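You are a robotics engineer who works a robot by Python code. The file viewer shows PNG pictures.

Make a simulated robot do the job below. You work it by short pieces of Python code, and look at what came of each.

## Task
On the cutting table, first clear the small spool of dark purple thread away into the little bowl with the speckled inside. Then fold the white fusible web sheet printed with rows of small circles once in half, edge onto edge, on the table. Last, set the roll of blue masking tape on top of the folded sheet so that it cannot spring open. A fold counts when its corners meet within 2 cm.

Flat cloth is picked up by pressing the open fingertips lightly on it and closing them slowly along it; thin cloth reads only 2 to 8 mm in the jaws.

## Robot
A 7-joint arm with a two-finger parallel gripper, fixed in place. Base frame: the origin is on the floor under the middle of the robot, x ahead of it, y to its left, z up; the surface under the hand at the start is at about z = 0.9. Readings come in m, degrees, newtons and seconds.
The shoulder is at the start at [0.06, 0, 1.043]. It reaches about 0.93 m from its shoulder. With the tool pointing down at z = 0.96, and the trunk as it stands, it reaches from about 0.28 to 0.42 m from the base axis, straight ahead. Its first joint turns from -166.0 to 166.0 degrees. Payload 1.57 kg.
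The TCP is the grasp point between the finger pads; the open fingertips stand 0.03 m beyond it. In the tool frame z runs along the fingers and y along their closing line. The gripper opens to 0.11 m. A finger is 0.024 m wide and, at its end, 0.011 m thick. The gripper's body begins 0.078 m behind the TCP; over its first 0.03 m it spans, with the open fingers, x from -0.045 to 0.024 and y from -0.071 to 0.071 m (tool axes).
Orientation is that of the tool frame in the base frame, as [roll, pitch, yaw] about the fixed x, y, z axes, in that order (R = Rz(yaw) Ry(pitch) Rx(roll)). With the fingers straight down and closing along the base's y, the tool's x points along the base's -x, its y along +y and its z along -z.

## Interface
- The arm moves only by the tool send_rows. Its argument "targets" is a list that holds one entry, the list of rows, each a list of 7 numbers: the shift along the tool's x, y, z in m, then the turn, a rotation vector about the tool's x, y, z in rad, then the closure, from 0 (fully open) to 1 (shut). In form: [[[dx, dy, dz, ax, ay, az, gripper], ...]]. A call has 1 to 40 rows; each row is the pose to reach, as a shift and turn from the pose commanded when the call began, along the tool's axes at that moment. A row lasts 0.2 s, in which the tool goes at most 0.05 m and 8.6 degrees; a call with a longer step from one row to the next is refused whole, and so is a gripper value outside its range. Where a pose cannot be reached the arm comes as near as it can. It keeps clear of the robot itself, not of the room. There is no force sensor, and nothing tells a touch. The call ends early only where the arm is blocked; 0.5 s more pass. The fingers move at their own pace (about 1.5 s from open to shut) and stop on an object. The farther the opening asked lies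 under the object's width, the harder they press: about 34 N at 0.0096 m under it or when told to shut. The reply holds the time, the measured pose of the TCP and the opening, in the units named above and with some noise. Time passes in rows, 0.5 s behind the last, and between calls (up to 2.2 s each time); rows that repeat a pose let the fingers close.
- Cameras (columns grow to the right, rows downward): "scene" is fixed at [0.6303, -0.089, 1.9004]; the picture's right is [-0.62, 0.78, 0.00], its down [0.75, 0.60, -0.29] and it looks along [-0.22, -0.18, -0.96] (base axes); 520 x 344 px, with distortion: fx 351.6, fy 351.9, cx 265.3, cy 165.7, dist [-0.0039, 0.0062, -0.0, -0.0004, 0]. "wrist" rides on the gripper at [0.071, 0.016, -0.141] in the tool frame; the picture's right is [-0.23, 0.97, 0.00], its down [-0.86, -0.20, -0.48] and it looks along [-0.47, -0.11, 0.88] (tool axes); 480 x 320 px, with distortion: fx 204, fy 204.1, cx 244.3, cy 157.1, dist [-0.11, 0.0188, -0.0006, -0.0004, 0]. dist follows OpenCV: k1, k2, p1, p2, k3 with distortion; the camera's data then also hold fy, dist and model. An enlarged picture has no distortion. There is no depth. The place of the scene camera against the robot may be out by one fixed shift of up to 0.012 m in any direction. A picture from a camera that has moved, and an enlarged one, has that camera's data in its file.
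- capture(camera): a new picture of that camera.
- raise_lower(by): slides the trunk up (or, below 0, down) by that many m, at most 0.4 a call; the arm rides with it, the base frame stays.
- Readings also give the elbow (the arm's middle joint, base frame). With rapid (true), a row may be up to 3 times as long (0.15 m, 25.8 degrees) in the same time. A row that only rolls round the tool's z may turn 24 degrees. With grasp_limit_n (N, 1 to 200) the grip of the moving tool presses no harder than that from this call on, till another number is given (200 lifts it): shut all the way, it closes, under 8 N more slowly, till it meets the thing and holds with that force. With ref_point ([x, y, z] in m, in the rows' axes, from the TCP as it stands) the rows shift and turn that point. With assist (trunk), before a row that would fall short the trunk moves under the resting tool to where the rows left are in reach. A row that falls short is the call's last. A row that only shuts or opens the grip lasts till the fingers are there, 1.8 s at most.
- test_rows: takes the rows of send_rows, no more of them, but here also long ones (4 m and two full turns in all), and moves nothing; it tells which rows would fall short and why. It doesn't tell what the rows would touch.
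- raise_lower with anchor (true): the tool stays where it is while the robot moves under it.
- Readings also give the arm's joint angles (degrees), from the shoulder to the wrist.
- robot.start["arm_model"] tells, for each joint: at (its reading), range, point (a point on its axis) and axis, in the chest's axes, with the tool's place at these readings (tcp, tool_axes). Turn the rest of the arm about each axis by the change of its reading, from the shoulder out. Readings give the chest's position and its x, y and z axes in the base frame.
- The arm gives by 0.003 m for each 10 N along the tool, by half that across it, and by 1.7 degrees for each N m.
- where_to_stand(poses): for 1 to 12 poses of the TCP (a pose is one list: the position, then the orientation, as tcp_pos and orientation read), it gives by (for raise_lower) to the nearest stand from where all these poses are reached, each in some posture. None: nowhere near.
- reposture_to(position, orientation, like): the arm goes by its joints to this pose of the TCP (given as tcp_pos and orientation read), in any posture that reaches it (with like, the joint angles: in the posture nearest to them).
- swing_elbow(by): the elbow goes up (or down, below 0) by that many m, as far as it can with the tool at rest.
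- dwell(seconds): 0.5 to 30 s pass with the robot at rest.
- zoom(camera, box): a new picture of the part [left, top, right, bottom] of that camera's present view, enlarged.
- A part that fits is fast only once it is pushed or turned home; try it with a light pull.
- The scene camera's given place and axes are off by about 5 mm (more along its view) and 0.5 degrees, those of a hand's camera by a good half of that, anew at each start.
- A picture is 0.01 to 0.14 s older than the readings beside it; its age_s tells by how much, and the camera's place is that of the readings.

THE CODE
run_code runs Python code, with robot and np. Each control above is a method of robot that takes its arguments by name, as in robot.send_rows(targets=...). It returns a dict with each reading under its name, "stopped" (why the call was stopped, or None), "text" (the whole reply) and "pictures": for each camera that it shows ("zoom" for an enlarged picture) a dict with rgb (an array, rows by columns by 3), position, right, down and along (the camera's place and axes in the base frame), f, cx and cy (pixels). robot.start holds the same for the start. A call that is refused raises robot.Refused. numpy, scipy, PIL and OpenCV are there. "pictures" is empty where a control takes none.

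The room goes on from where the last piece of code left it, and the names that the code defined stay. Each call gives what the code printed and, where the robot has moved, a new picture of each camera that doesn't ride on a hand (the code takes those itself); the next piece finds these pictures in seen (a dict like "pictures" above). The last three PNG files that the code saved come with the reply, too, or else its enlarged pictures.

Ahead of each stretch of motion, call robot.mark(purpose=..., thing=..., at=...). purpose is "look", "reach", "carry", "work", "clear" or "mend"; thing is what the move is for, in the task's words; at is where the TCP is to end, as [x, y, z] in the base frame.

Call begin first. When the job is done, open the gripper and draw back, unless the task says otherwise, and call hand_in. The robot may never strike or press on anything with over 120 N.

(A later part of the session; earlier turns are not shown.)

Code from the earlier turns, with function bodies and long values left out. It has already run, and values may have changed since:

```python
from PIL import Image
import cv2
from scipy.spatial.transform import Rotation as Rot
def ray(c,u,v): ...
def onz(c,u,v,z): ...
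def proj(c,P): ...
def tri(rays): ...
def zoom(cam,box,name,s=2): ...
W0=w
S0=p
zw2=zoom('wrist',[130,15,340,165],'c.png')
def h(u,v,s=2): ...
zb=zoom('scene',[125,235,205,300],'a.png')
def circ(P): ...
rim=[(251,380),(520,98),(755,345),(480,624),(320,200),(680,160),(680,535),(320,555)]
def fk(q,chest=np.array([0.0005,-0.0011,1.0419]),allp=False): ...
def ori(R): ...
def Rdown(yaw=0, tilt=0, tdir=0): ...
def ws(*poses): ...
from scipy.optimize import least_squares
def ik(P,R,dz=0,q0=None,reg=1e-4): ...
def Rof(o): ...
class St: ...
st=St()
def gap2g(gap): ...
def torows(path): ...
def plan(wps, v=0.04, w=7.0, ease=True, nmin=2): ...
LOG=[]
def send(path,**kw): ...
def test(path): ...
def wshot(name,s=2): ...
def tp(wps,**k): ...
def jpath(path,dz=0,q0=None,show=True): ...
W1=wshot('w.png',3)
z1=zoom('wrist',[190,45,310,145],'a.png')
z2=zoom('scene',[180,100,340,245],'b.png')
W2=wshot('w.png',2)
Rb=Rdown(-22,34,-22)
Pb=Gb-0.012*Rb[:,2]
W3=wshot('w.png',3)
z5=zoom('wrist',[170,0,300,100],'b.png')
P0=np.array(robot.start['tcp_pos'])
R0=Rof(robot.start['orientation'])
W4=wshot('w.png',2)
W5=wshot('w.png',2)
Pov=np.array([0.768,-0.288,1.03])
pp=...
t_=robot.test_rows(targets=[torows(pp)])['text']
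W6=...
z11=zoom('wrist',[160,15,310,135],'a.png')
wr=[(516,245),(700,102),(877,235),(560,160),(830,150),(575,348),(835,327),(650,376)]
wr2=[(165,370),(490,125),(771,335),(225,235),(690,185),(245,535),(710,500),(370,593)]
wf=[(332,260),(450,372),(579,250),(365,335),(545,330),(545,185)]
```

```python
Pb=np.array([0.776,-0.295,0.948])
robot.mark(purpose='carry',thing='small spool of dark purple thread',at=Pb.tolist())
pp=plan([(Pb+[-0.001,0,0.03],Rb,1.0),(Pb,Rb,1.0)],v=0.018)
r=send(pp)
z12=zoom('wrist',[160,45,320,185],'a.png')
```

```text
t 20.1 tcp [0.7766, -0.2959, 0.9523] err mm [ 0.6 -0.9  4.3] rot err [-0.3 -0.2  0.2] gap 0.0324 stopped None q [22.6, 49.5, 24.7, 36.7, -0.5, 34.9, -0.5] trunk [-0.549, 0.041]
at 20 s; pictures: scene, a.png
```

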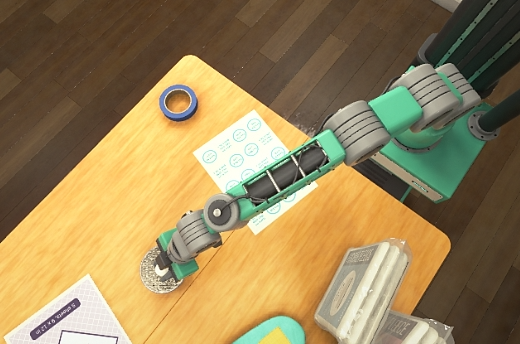

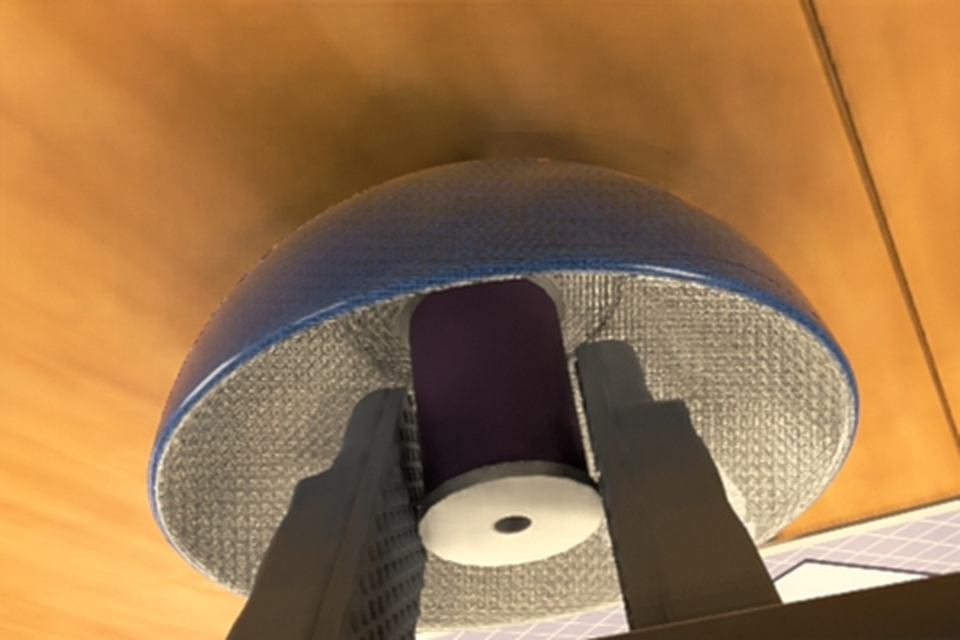

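```python
def projN(c,P):
    Q=np.asarray(P,float).reshape(-1,3)-c['position'];Xc=np.c_[Q@c['right'],Q@c['down'],Q@c['along']]
    x,y=Xc[:,0]/Xc[:,2],Xc[:,1]/Xc[:,2]
    d=c.get('dist',None)
    if d is not None:
        r2=x*x+y*y;k=1+d[0]*r2+d[1]*r2**2+d[4]*r2**3
        x,y=x*k+2*d[2]*x*y+d[3]*(r2+2*x*x),y*k+d[2]*(r2+2*y*y)+2*d[3]*x*y
    return np.c_[x*c['f']+c['cx'],y*c.get('fy',c['f'])+c['cy']]
circ_px=[(220,175),(470,180),(594,182),(238,300),(355,303),(588,307),(703,309),(363,412),(472,414),(690,418),(268,510),(473,511),(576,512)]
CC=np.array([onz(zw2,*h(*q),0.898) for q in circ_px])
def findring(c,C,z=0.898):
    a=np.linspace(0,2*np.pi,72,endpoint=False);rr=np.arange(0.008,0.032,0.0003)
    img=c['rgb'].astype(np.float32);sc=(img[...,2]-img[...,0])+40
    C=C.copy()
    for it in range(4):
        Pt=np.stack([C[0]+rr[None]*np.cos(a)[:,None],C[1]+rr[None]*np.sin(a)[:,None],np.full((len(a),len(rr)),z)],-1)
        uv=projN(c,Pt).reshape(len(a),len(rr),2).astype(np.float32)
        v=cv2.remap(sc,uv[...,0],uv[...,1],cv2.INTER_LINEAR,borderValue=0)
        v=cv2.GaussianBlur(v,(0,0),sigmaX=2,sigmaY=0.1)
        k=v.argmax(1);ok=(v.max(1)-np.median(v,1))>15
        pts=Pt[np.arange(len(a)),k][ok]
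        if len(pts)<35: return None
        best=None
        rng=np.random.default_rng(0)
        for _ in range(150):
            cc,r_,_s=circ(pts[rng.choice(len(pts),3,replace=False)])
            if not 0.017<r_<0.023: continue
            inl=abs(np.linalg.norm(pts[:,:2]-cc,axis=1)-r_)<0.0007
            if best is None or inl.sum()>best.sum(): best=inl
        if best is None or best.sum()<15: return None
        cc,r_,s=circ(pts[best]);C[:2]=cc
    if best.sum()<45: return None
    return projN(c,[C[0],C[1],z])[0],r_
OBS=[]
cams={'zw2':zw2,'W1':W1,'z1':z1,'W2':W2,'W3':W3,'z5':z5,'W4':W4,'W5':W5,'z2':z2}
for n,c in cams.items():
    k=0
    for i,C in enumerate(CC):
        f=findring(c,C+(np.array([0.004,-0.006,0]) if n=='z2' else 0))
        if f is not None: OBS.append((n,i,f[0]));k+=1
    print(n,k)
def corr(c,x,kind):
    c=dict(c);B=np.c_[c['right'],c['down'],c['along']]
    U,_,Vt=np.linalg.svd(B);B=U@Vt
    c['position']=np.array(c['position'])+B@x[:3];B=B@Rot.from_rotvec(x[3:6]).as_matrix()
    c['right'],c['down'],c['along']=B.T;return c
# fingertip inner corners (tool frame) seen by the wrist camera: camera-side corners
def toolcam(c,P,R):
    c=dict(c);c['position']=R.T@(c['position']-P)
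    for k in ('right','down','along'): c[k]=R.T@c[k]
    return c
TW=toolcam(zw2,P0,R0)
tips=[([0.012,-0.055,0.03],h(276,530)),([-0.012,-0.055,0.03],h(308,607)),([0.012,0.055,0.03],h(767,419)),([-0.012,0.055,0.03],h(772,510))]
print([ (projN(TW,p)[0]*2).round() for p,_ in tips])
def res(x,wt=0.5):
    xw,xs,z=x[:6],x[6:12],x[12];C=x[13:].reshape(-1,2);out=[]
    cc={n:corr(c,xs if n=='z2' else xw,0) for n,c in cams.items()}
    for n,i,uv in OBS:
        out.extend((projN(cc[n],[C[i,0],C[i,1],z])[0]-uv)/cc[n]['f']/0.002)
    t=corr(TW,xw,0)
    for p,uv in tips: out.extend(wt*(projN(t,p)[0]-uv)/t['f']/0.002)
    out.extend(xw[:3]/0.003);out.extend(xw[3:]/0.005);out.extend(xs[:3]/0.008);out.extend(xs[3:]/0.009)
    return np.array(out)
for wt in (0,0.5):
    s=least_squares(res,np.r_[np.zeros(12),0.898,CC[:,:2].ravel()],args=(wt,))
    cov=np.linalg.inv(s.jac.T@s.jac)
    print(wt,s.x[:13],'sd z',np.sqrt(cov[12,12]),np.sqrt(np.mean(s.fun**2)))
    XW,XS,ZS=s.x[:6],s.x[6:12],s.x[12]
    C=np.array([onz(corr(zw2,XW,0),*h(*q),ZS) for q in [(797,111),(727,570),(206,561),(118,97)]]);print(C,[np.linalg.norm(C[i]-C[(i+1)%4]).round(4) for i in range(4)])
    C=np.array([onz(corr(z2,XS,0),*h(*q),ZS) for q in [(798,409),(498,647),(197,252),(491,45)]]);print(C)
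```

```text
zw2 12
W1 4
z1 2
W2 5
W3 4
z5 3
W4 5
W5 5
z2 12
[array([272., 527.]), array([309., 615.]), array([749., 419.]), array([759., 519.])]
0 [ 0.0007  0.0038  0.0024  0.0043 -0.0069 -0.0054  0.003  -0.0013  0.0091
 -0.0004  0.003   0.      0.9018] sd z 0.002105486209948367 1.0432751899307628
[[ 0.347  -0.1127  0.9018]
 [ 0.5688 -0.1679  0.9018]
 [ 0.4951 -0.4639  0.9018]
 [ 0.2726 -0.4084  0.9018]] [np.float64(0.2286), np.float64(0.305), np.float64(0.2294), np.float64(0.305)]
[[ 0.3446 -0.113   0.9018]
 [ 0.5675 -0.1663  0.9018]
 [ 0.4952 -0.4642  0.9018]
 [ 0.2722 -0.4096  0.9018]]
0.5 [ 0.0003  0.0012  0.0026  0.002  -0.0093 -0.0032  0.0029 -0.0016  0.0099
  0.0001  0.0032  0.0026  0.9   ] sd z 0.0006166357878726397 1.1478828199324638
[[ 0.3461 -0.1131  0.9   ]
 [ 0.5681 -0.169   0.9   ]
 [ 0.4935 -0.4655  0.9   ]
 [ 0.2706 -0.409   0.9   ]] [np.float64(0.229), np.float64(0.3057), np.float64(0.2299), np.float64(0.3053)]
[[ 0.3438 -0.1134  0.9   ]
 [ 0.5668 -0.1674  0.9   ]
 [ 0.4936 -0.4655  0.9   ]
 [ 0.2705 -0.4103  0.9   ]]
at 20 s; pictures: none, as the robot has not moved
```

```python
XW=np.array([0.0005,0.002,0.0026,0.003,-0.0088,-0.004]);XS=np.array([0.003,-0.0015,0.0096,0,0.0031,0.0015])
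cw=lambda c:corr(c,XW,0); cs=lambda c:corr(c,XS,0)
print(tri([ray(cw(W0),*h(1192,215,3)),ray(cs(S0),*h(1045,748,3))]),tri([ray(cw(W0),*h(1195,465,3)),ray(cs(S0),*h(945,950,3))]))
print(tri([ray(cw(W0),*h(1195,465,3)),ray(cw(W3),*h(853,470,3))]))
A_,B_,C_,D_=[np.array(x) for x in ([0.3465,-0.113,0.901],[0.5685,-0.1685,0.901],[0.494,-0.465,0.901],[0.2715,-0.409,0.901])]
M0=(C_+D_)/2;M1=(A_+B_)/2;L=np.linalg.norm(M1-M0);s_=(M1-M0)/L;e_=np.array([s_[1],-s_[0],0]);az=np.degrees(np.arctan2(s_[1],s_[0]));print(M0,M1,L,az)
UP=np.array([0,0,1.])
def Rf(t): return Rdown(az-90,t,az+180)
def tip2tcp(T,R): return np.array(T)-0.03*R[:,2]
q=np.array(LOG[-1]['joint angles'])
for m,hh,t in ((0.045,0.0,0),(0.06,0.06,5),(0.11,0.11,15),(0.17,0.11,25),(0.22,0.08,35),(0.26,0.02,45)):
    R=Rf(t);P=tip2tcp(M0+m*s_+hh*UP,R)
    q,e=ik(P,R,0.1,q0=q,reg=1e-3);print(m,t,P,q.round(),round(e,4),ws((P,R)))
```

```text
(array([0.4401, 0.055 , 0.9064]), [np.float64(0.0008095378282314394), np.float64(0.0008095378282314177)]) (array([0.6366, 0.0798, 0.9088]), [np.float64(0.004704167831846121), np.float64(0.004704167831846377)])
(array([0.6545, 0.0929, 0.8869]), [np.float64(0.000676364160620391), np.float64(0.000676364160620381)])
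[ 0.3828 -0.437   0.901 ] [ 0.4575 -0.1408  0.901 ] 0.3055349816305819 75.83868160182621
0.045 0 [ 0.3938 -0.3934  0.931 ] [ 50.  18.  33.  75.  -0.  54. -35.] 0.0 by: 0.0
0.06 5 [ 0.3981 -0.3763  0.9909] [ 45.   9.  32.  79.   8.  57. -37.] 0.0 by: 0.0
0.11 15 [ 0.4116 -0.3228  1.04  ] [ 31.  -0.  31.  88.  25.  55. -39.] 0.0 by: 0.0
0.17 25 [ 0.4274 -0.2599  1.0382] [ 15.  -2.  32.  93.  41.  50. -34.] 0.0 by: 0.0
0.22 35 [ 0.4408 -0.207   1.0056] [  1.   3.  35.  93.  52.  45. -26.] 0.0 by: 0.0
0.26 45 [ 0.4515 -0.1643  0.9422] [ -9.  16.  39.  87.  60.  41. -17.] 0.0 by: 0.0
at 20 s; pictures: scene
```

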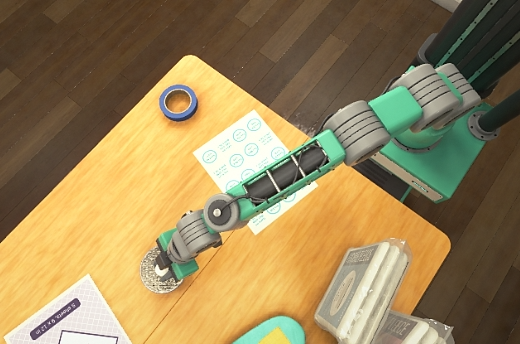

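```python
w_=0.046;g_=gap2g(w_)
Prel=Pb+[0,0,0.002]
Pout=Prel+np.array([-0.03,0.012,0.065])
Rp=Rf(0);mC=0.008+w_/2
Ph=tip2tcp(M0+mC*s_+0.02*UP,Rp)
robot.mark(purpose='clear',thing='small spool of dark purple thread',at=Pout.tolist())
pp=[(Prel,Rb,1.0),(Prel,Rb,g_),(Prel,Rb,g_)]
sv=(st.P,st.R,st.g);st.P,st.R,st.g=Prel,Rb,g_
p2=plan([(Prel+[-0.008,0.003,0.03],Rb,g_),(Pout,Rb,g_)],v=0.025)
st.P=Pout
p3=plan([(np.array([0.60,-0.33,1.035]),Rdown(-18,18,-28),g_),(Ph+[0.03,0.005,0.035],Rdown(az-90,2,-40),g_),(Ph,Rp,g_)],v=0.042)
st.P,st.R,st.g=sv
test(pp+p2+p3)
r=send(pp+p2)
z13=zoom('wrist',[160,15,320,155],'a.png')
```

```text
20 every row is in reach
t 22.6 tcp [0.7456, -0.282, 1.0157] err mm [-0.4  1.   0.7] rot err [-0.1  0.  -0.1] gap 0.0458 stopped None q [22.5, 34.5, 28.6, 46.8, -0.3, 36.0, -0.3] trunk [-0.549, 0.041]
at 23 s; pictures: scene, a.png
```

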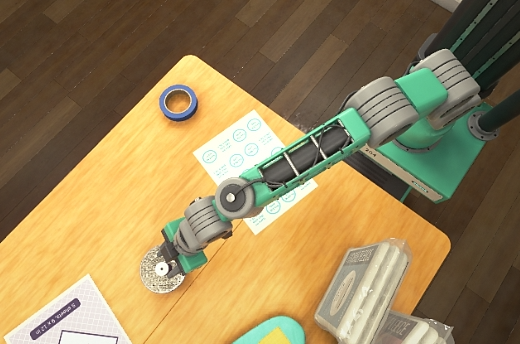

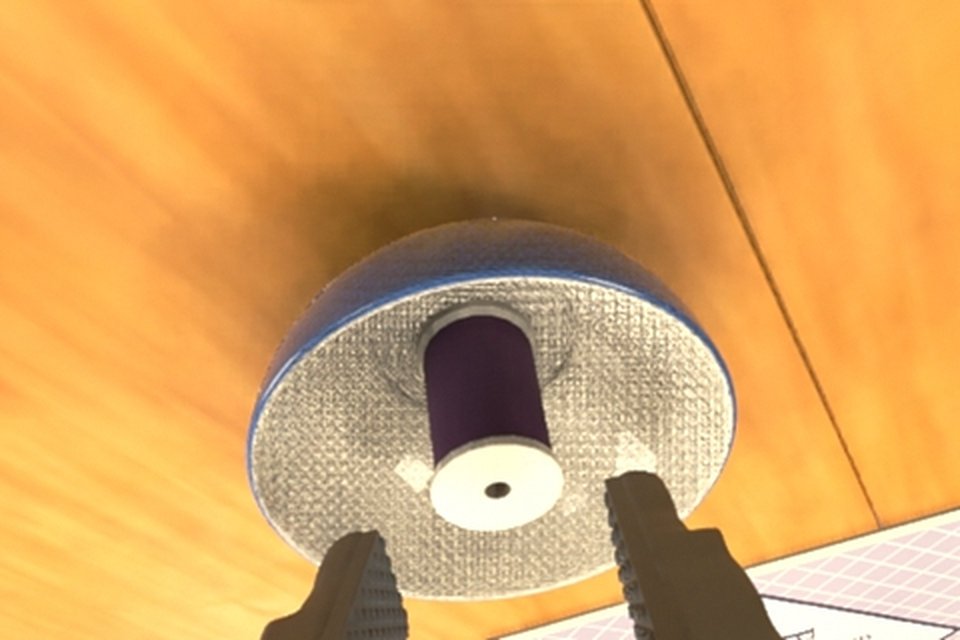

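```python
robot.mark(purpose='reach',thing='white fusible web sheet',at=(Ph-0.02*UP).tolist())
r=send(p3)
W7=wshot('w.png',3)
z14=zoom('wrist',[170,60,320,170],'a.png')
print(cw(W7)['position'])
```

```text
t 25.4 tcp [0.3908, -0.4065, 0.9531] err mm [0.5 0.4 2.1] rot err [ 0. -0. -0.] gap 0.0458 stopped None q [50.8, 16.1, 35.0, 70.3, -0.1, 58.6, -36.5] trunk [-0.549, 0.041]
[ 0.3298 -0.3727  1.0922]
at 25 s; pictures: scene, w.png, a.png
```

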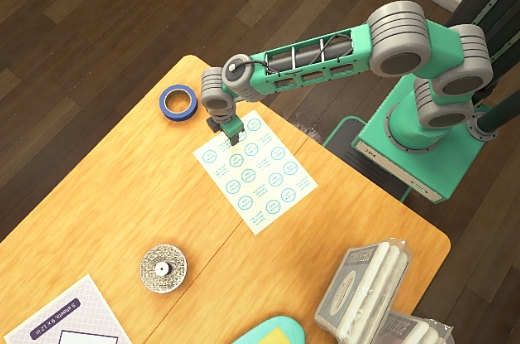

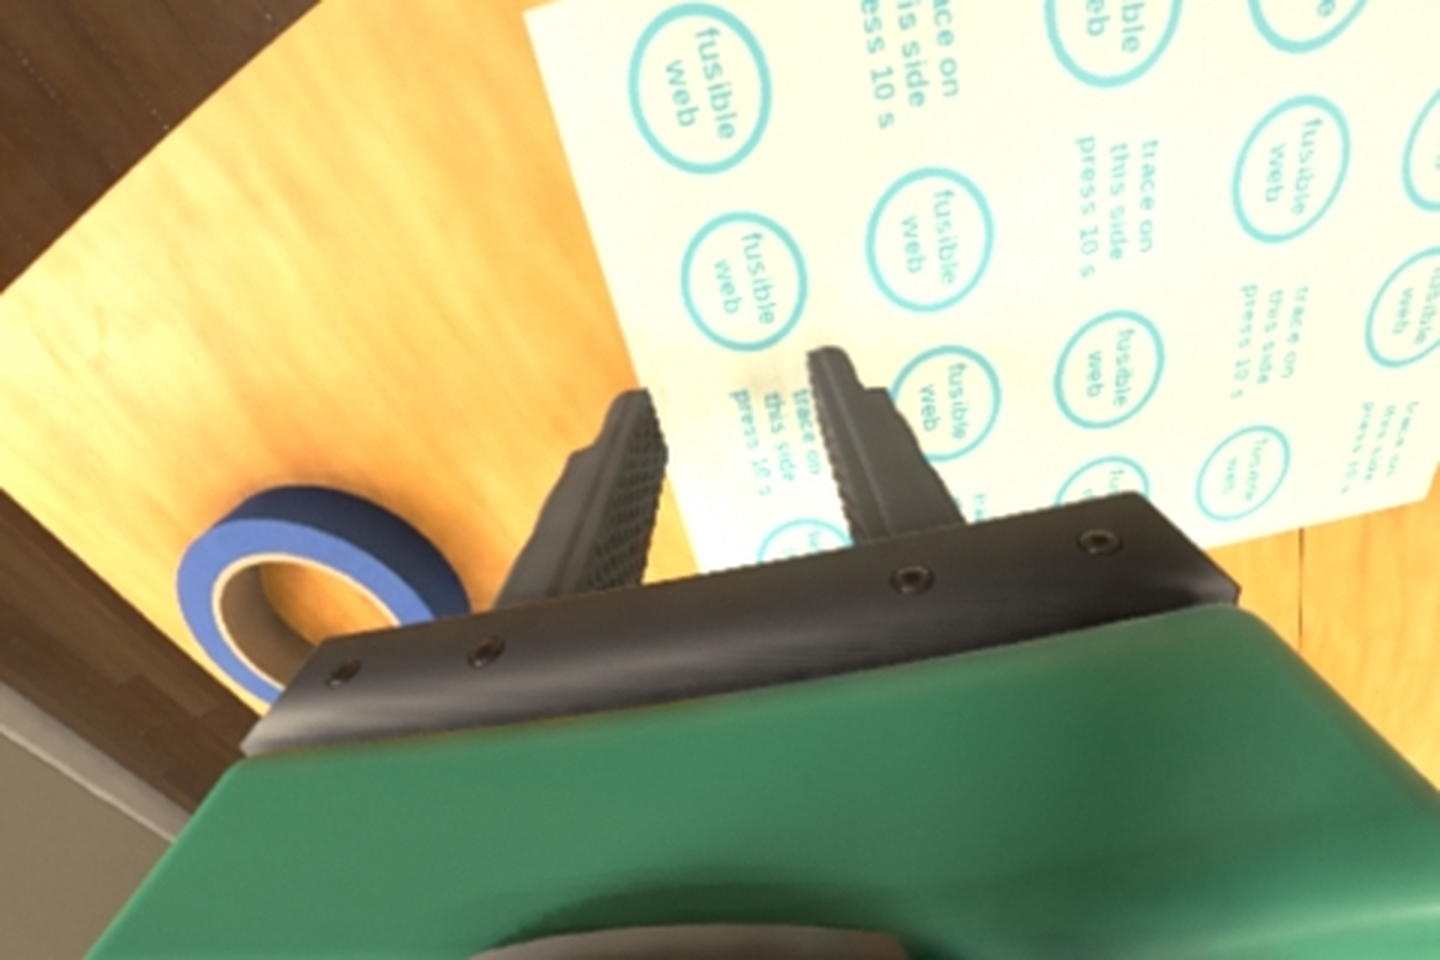

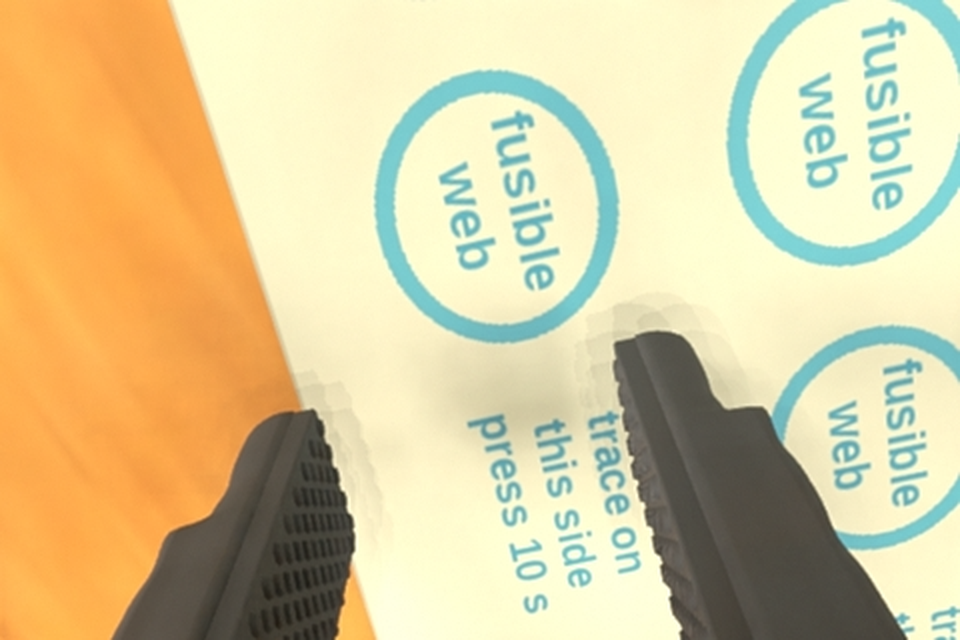

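```python
def sh(P): # sheet coords: m along fold from the moving edge, e across, z
    d=np.array(P)-M0;return np.array([d@s_,d@e_,P[2]])
for q in [(168,0),(295,385),(378,638)]: print(sh(onz(cw(z14),*h(*q),0.901)))
print(sh(onz(cw(W7),*h(523,14,3),0.901)))
cams['W7']=W7;k=0
for i,C in enumerate(CC):
    f=findring(W7,C+[0,-0.004,0])
    if f is not None: OBS.append(('W7',i,f[0]));k+=1
print(k)
for wt in (0,0.5):
    s=least_squares(res,np.r_[np.zeros(12),0.898,CC[:,:2].ravel()],args=(wt,))
    cov=np.linalg.inv(s.jac.T@s.jac)
    print(wt,s.x[:13],'sd z',np.sqrt(cov[12,12]),np.sqrt(np.mean(s.fun**2)))
print(sh(np.array(LOG[-1]['tcp_pos'])))
```

```text
[ 0.0011 -0.0716  0.901 ]
[ 0.0014 -0.0094  0.901 ]
[0.0015 0.0442 0.901 ]
[ 0.001  -0.1152  0.901 ]
6
0 [ 0.0011  0.0019  0.0033  0.004  -0.0073 -0.0017  0.0033 -0.0018  0.0125
 -0.0013  0.004   0.0034  0.8998] sd z 0.0017966572876170013 1.0839515237389379
0.5 [ 0.0002  0.0014  0.0033  0.0036 -0.0088  0.0004  0.0029 -0.0022  0.0134
 -0.0008  0.0039  0.0055  0.8997] sd z 0.0005877103505672504 1.165123754017699
[0.0315 0.0003 0.9531]
at 25 s; pictures: none, as the robot has not moved
```

```python
Pc=Ph+0.001*s_;Pc[2]=0.928
robot.mark(purpose='reach',thing='white fusible web sheet',at=Pc.tolist())
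pp=plan([(Pc,Rp,g_)],v=0.007)
r=send(pp)
z15=zoom('wrist',[170,70,320,170],'a.png')
```

```text
t 27.1 tcp [0.3924, -0.4053, 0.9327] err mm [1.8 0.7 4.7] rot err [ 0. -0. -0.] gap 0.0458 stopped None q [50.7, 17.5, 36.0, 70.3, 0.0, 56.1, -36.5] trunk [-0.544, 0.046]
at 27 s; pictures: scene, a.png
```

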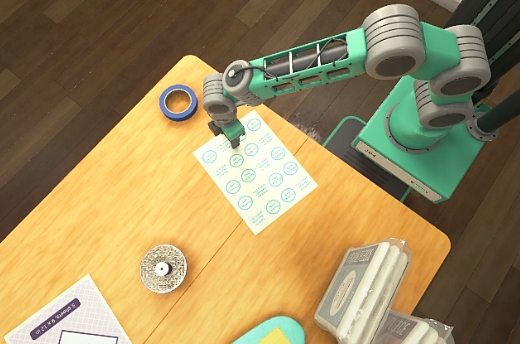

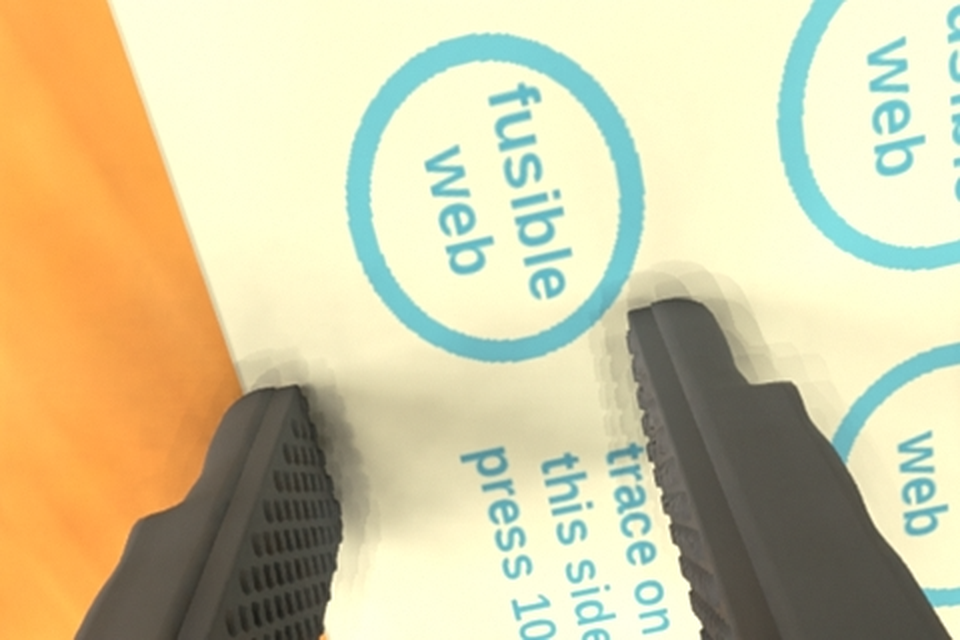

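```python
Pc2=Pc+[0,0,0.0012]
gaps=np.linspace(w_,0,11)[1:]
pp=[]
for i,gp in enumerate(gaps):
    lag=w_ if i==0 else gaps[i-1]
    pp.append((Pc2+s_*(w_-max(lag,0.004))/2,Rp,gap2g(gp)))
Pp=Pc2+s_*(w_-0.004)/2
pp+=[(Pp,Rp,1.0),(Pp,Rp,1.0)]
robot.mark(purpose='reach',thing='white fusible web sheet',at=Pp.tolist())
r=send(pp)
W8=wshot('w.png',3)
z16=zoom('wrist',[170,70,320,170],'a.png')
z17=zoom('scene',[180,95,340,245],'b.png')
```

```text
t 29.6 tcp [0.3971, -0.3858, 0.9317] err mm [ 1.4 -0.2  2.5] rot err [-0.1 -0.1 -0. ] gap 0.0 stopped None q [48.9, 15.0, 36.9, 72.9, 0.1, 55.0, -34.7] trunk [-0.544, 0.046]
at 30 s; pictures: scene, w.png, a.png, b.png
```

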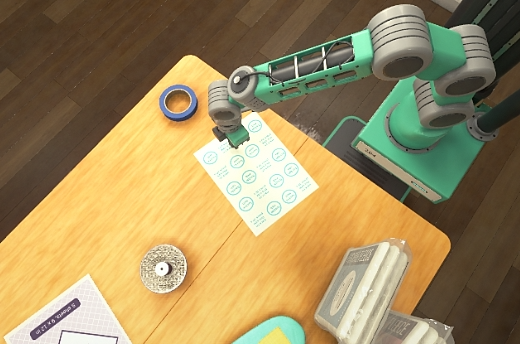

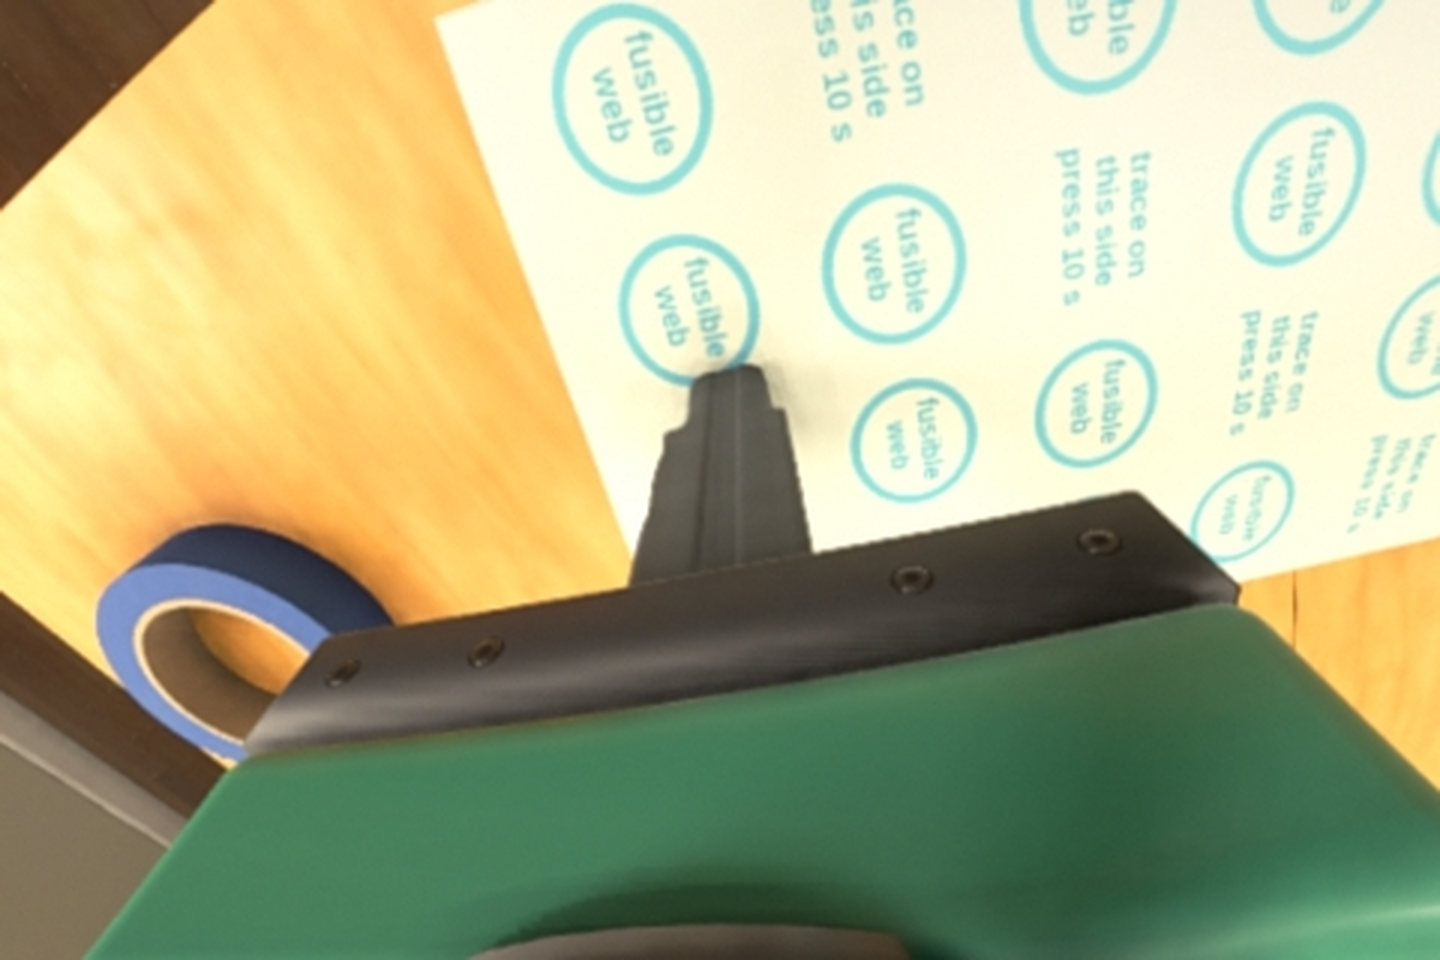

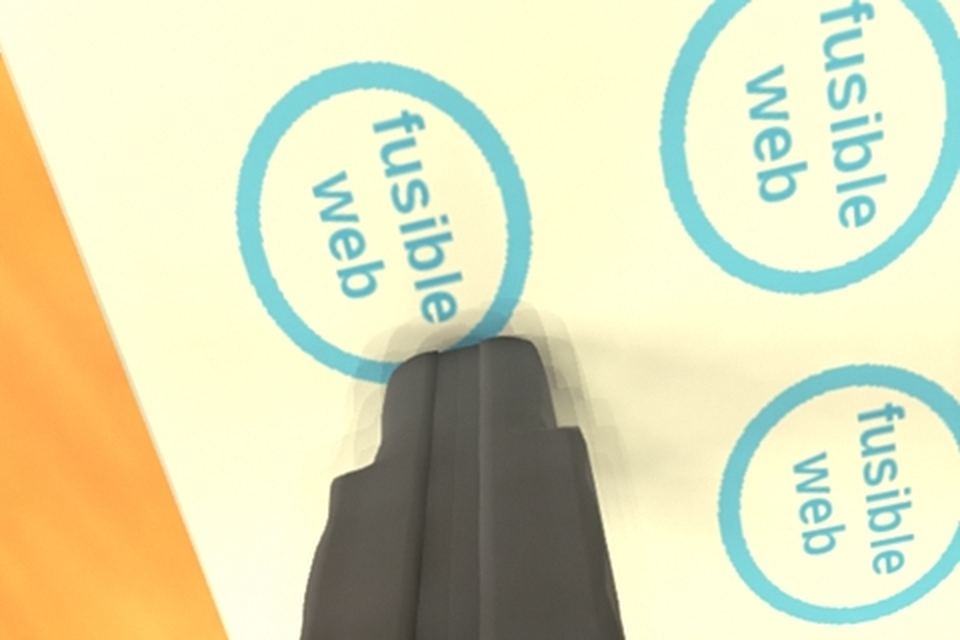

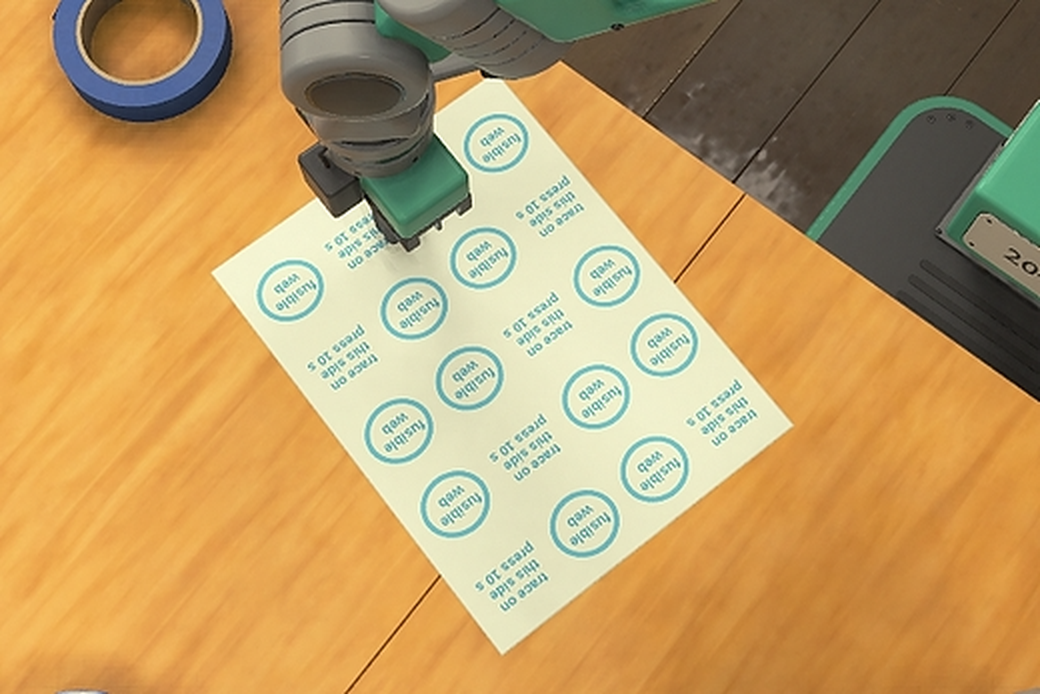

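```python
for q in [(793,425),(503,655),(211,273)]: print(sh(onz(cs(z17),*h(*q),0.901)))
print('before');
for q in [(798,409),(498,647),(197,252),(491,45)]: print(sh(onz(cs(z2),*h(*q),0.901)))
print(sh(onz(cw(W8),*h(436,19,3),0.901)),sh(onz(cw(z16),*h(0,50),0.901)),sh(onz(cw(z16),*h(229,638),0.901)))
print(sh(LOG[-1]['tcp_pos']))
for r in LOG[-4:]:
    print(r['tcp_pos'],fk(r['joint angles'],np.array(r['chest position']))[0],r['chest position'],r['orientation'])
z18=zoom('wrist',[130,0,190,40],'a.png')
z19=zoom('wrist',[215,105,275,145],'b.png')
z20=zoom('scene',[240,215,280,245],'c.png')
```

```text
[ 0.3092 -0.1161  0.901 ]
[0.3115 0.1129 0.901 ]
[0.005  0.1157 0.901 ]
before
[ 0.3044 -0.1167  0.901 ]
[0.3069 0.1126 0.901 ]
[0.0002 0.1149 0.901 ]
[-0.0011 -0.1148  0.901 ]
[ 0.0065 -0.1144  0.901 ] [ 0.0062 -0.0622  0.901 ] [0.0064 0.0274 0.901 ]
[0.0532 0.0014 0.9317]
[0.7456, -0.282, 1.0157] [ 0.7459 -0.2824  1.0149] [0.0001, 0.0002, 1.1406] [-179.9, 34.0, 158.0]
[0.3908, -0.4065, 0.9531] [ 0.3913 -0.4059  0.9523] [0.0001, -0.0003, 1.1368] [180.0, 0.0, 165.8]
[0.3924, -0.4053, 0.9327] [ 0.3914 -0.4051  0.9312] [-0.0001, -0.0, 1.1368] [180.0, 0.0, 165.8]
[0.3971, -0.3858, 0.9317] [ 0.3963 -0.3865  0.9315] [-0.0002, -0.0001, 1.1368] [-179.9, 0.1, 165.8]
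at 30 s; pictures: a.png, b.png, c.png
```

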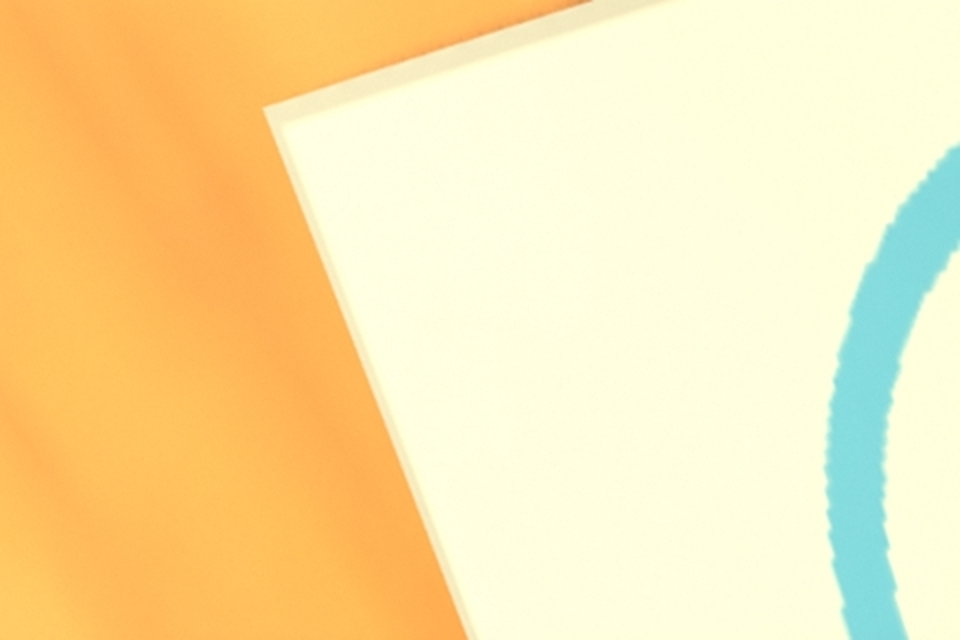

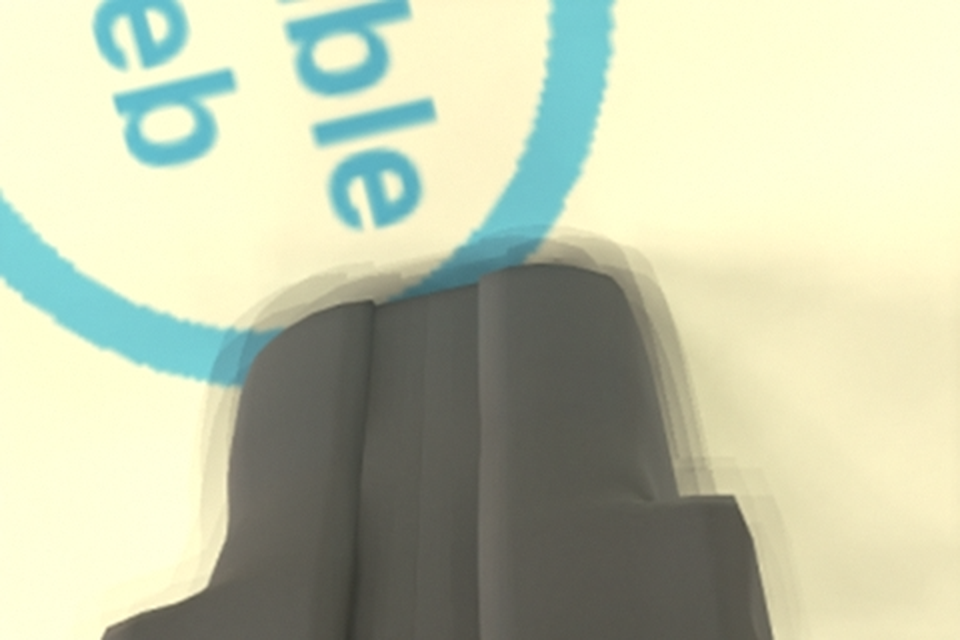

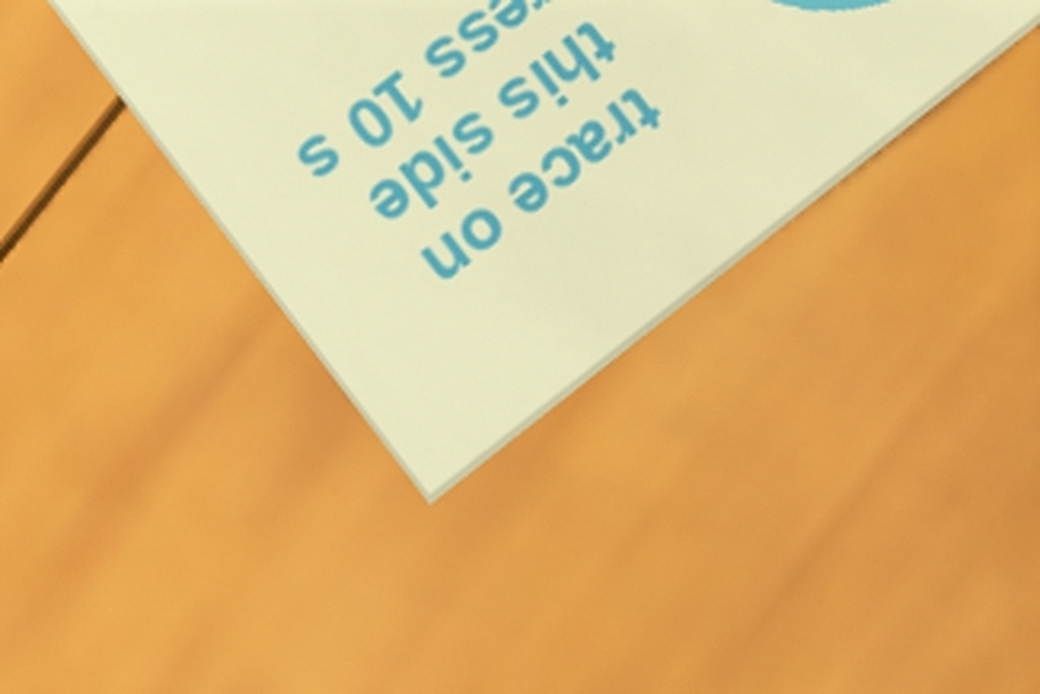

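```python
def rect(c,m0,m1,e0,e1,z=0.901,px=0.0004):
    ms=np.arange(m0,m1,px);es=np.arange(e0,e1,px)
    Mm,Ee=np.meshgrid(ms,es)
    Pt=M0[None,None]+Mm[...,None]*s_+Ee[...,None]*e_;Pt[...,2]=z
    uv=projN(c,Pt).reshape(Mm.shape+(2,)).astype(np.float32)
    return cv2.remap(c['rgb'],uv[...,0],uv[...,1],cv2.INTER_CUBIC)
acc=[robot.zoom(camera='scene',box=[185,105,335,240])['pictures']['zoom'] for _ in range(6)]
im=np.mean([rect(cs(c),-0.01,0.32,-0.125,0.125).astype(float) for c in acc],0)
g=cv2.GaussianBlur(im[...,0],(0,0),1.0);md=np.median(g)
Image.fromarray(np.clip((g-md)*14+128,0,255).astype(np.uint8)).save('a.png')
acc=[robot.zoom(camera='wrist',box=[140,0,440,200])['pictures']['zoom'] for _ in range(4)]
im=np.mean([rect(cw(c),-0.01,0.22,-0.125,0.125,px=0.0003).astype(float) for c in acc],0)
g=cv2.GaussianBlur(im[...,2],(0,0),1.0);md=np.median(g[g>150])
Image.fromarray(np.clip((g-md)*10+128,0,255).astype(np.uint8)).save('b.png')
```

```text
at 30 s; pictures: a.png, b.png
```

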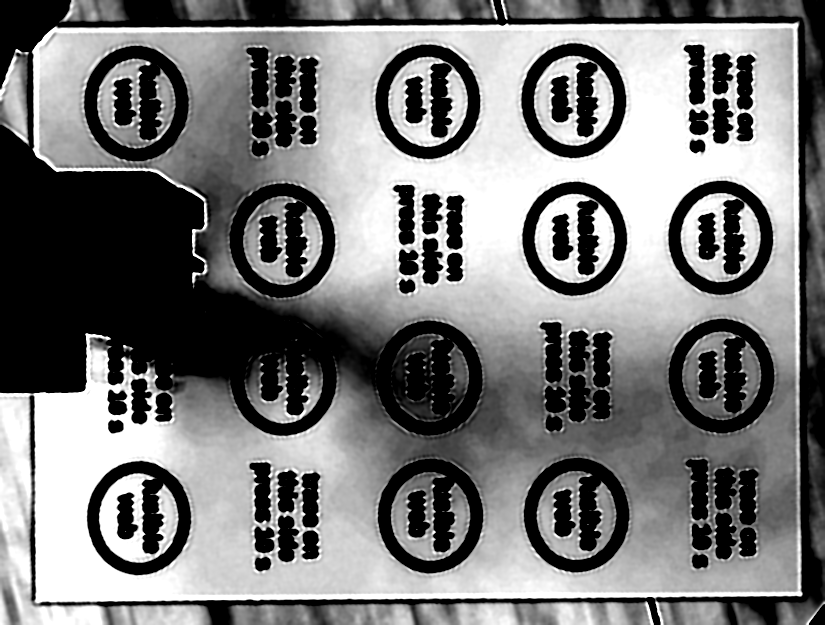

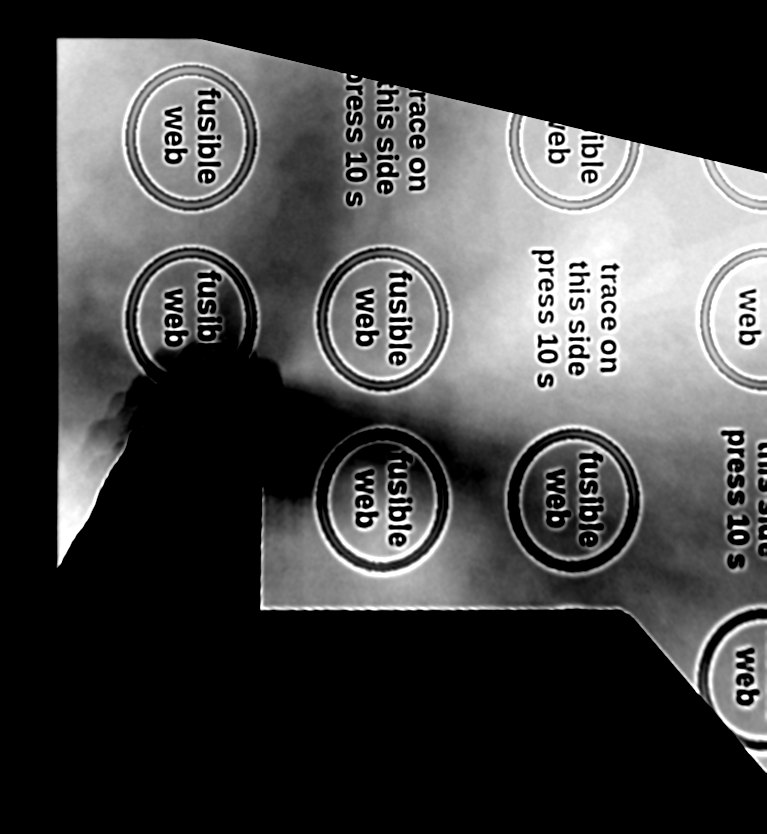

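```python
w_=0.07;g_=gap2g(w_)
Rq=Rf(-0.8)
mE=0.006
def at(m,z,R,e=0.0): # TCP for a fingertip centre at m,e and TCP height z
    P=M0+m*s_+e*e_-0.03*R[:,2];P[2]=z;return P
mC=mE-0.004+w_/2
Pc=at(mC,0.9275,Rq,-0.001)
robot.mark(purpose='mend',thing='white fusible web sheet',at=Pc.tolist())
pp=[(st.P+[0,0,0.006],Rp,1.0),(st.P+[0,0,0.011]-0.003*s_,Rp,g_),(at(mC+0.007,0.942,Rq),Rq,g_),(at(mC+0.003,0.942,Rq),Rq,g_),(at(mC+0.001,0.941,Rq),Rq,g_),(at(mC,0.939,Rq),Rq,g_),(at(mC,0.937,Rq),Rq,g_),(at(mC,0.935,Rq),Rq,g_),(Pc+[0,0,0.004],Rq,g_),(Pc,Rq,g_)]
r=send(pp)
print(sh(r['tcp_pos']))
z21=zoom('wrist',[170,70,320,170],'a.png')
z22=zoom('wrist',[175,115,235,155],'b.png')
```

```text
t 31.9 tcp [0.3912, -0.4007, 0.9298] err mm [0.5 0.6 2.3] rot err [ 0.  -0.  -0.1] gap 0.0698 stopped None q [50.8, 17.6, 35.9, 70.6, -0.9, 56.5, -35.7] trunk [-0.544, 0.046]
[ 0.0373 -0.0007  0.9298]
at 32 s; pictures: scene, a.png, b.png
```

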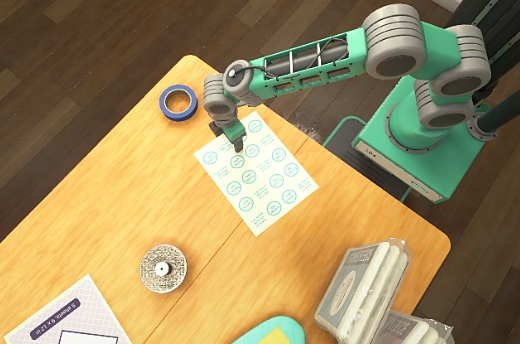

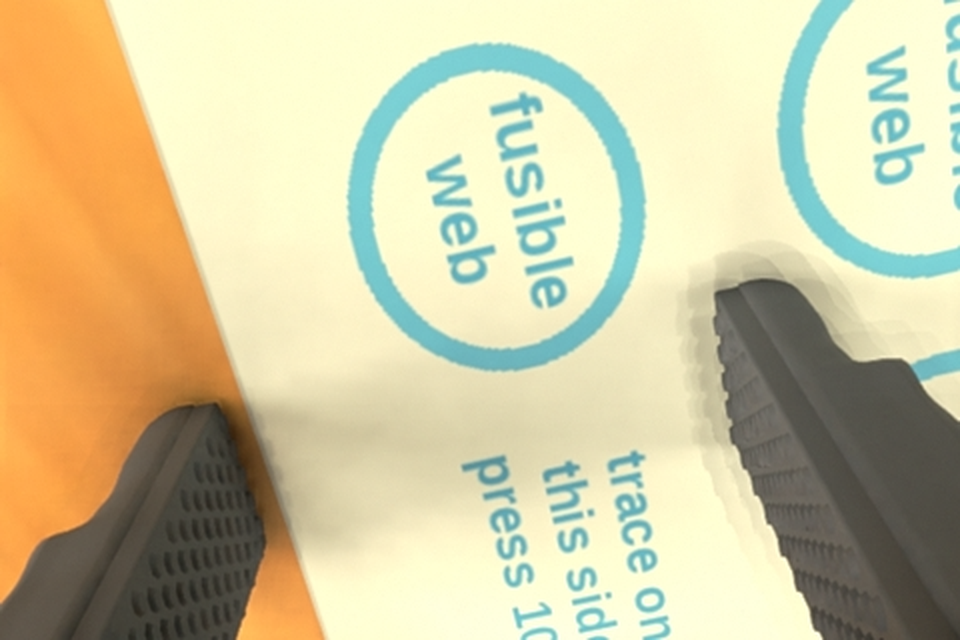

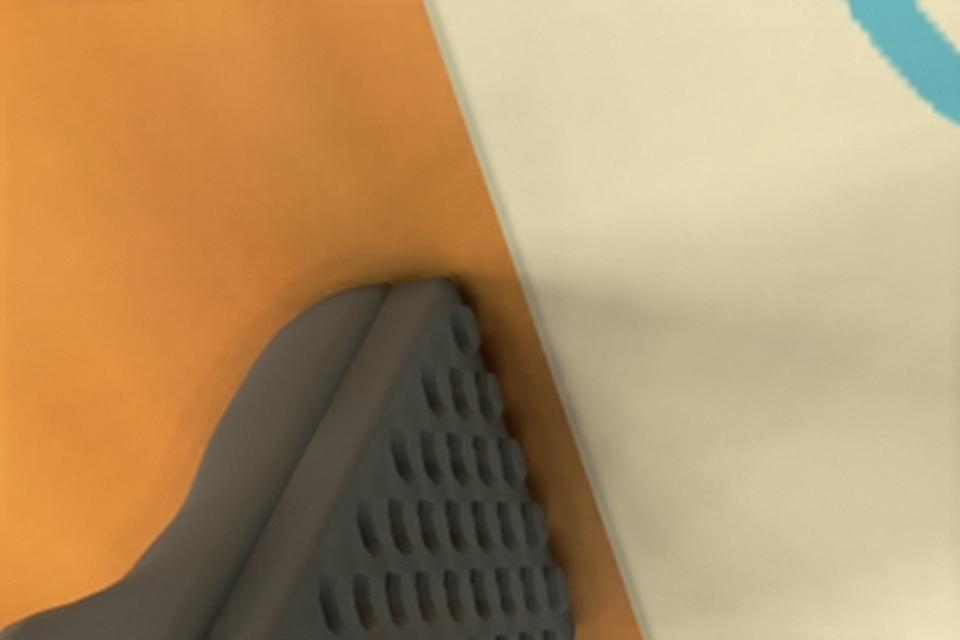

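```python
mI=mC+w_/2
def closing(g0,g1,n,z,Rfun,hold=2,e=-0.001):
    gs=np.linspace(g0,g1,n+1);pp=[]
    for i in range(1,n+1):
        R=Rfun(gs[i-1]);pp.append((at(mI-(gs[i-1]+(0.001 if i>1 else 0))/2,z,R,e),R,gap2g(gs[i])))
    R=Rfun(g1)
    return pp+[(at(mI-g1/2,z,R,e),R,gap2g(g1))]*hold
robot.mark(purpose='mend',thing='white fusible web sheet',at=at(mI-0.002,0.9275,Rq).tolist())
r=send(closing(0.07,0.048,6,0.9275,lambda g:Rq,hold=1))
print(sh(r['tcp_pos']))
W9=wshot('w.png',3)
z23=zoom('wrist',[170,70,320,170],'a.png')
z24=zoom('scene',[180,95,340,245],'b.png')
```

```text
t 33.8 tcp [0.3946, -0.392, 0.9299] err mm [ 1.2 -1.4  2.4] rot err [-0.  -0.2 -0.1] gap 0.0483 stopped None q [50.2, 16.2, 36.3, 72.0, -1.5, 55.8, -34.7] trunk [-0.544, 0.046]
[0.0465 0.0005 0.9299]
at 34 s; pictures: scene, w.png, a.png, b.png
```

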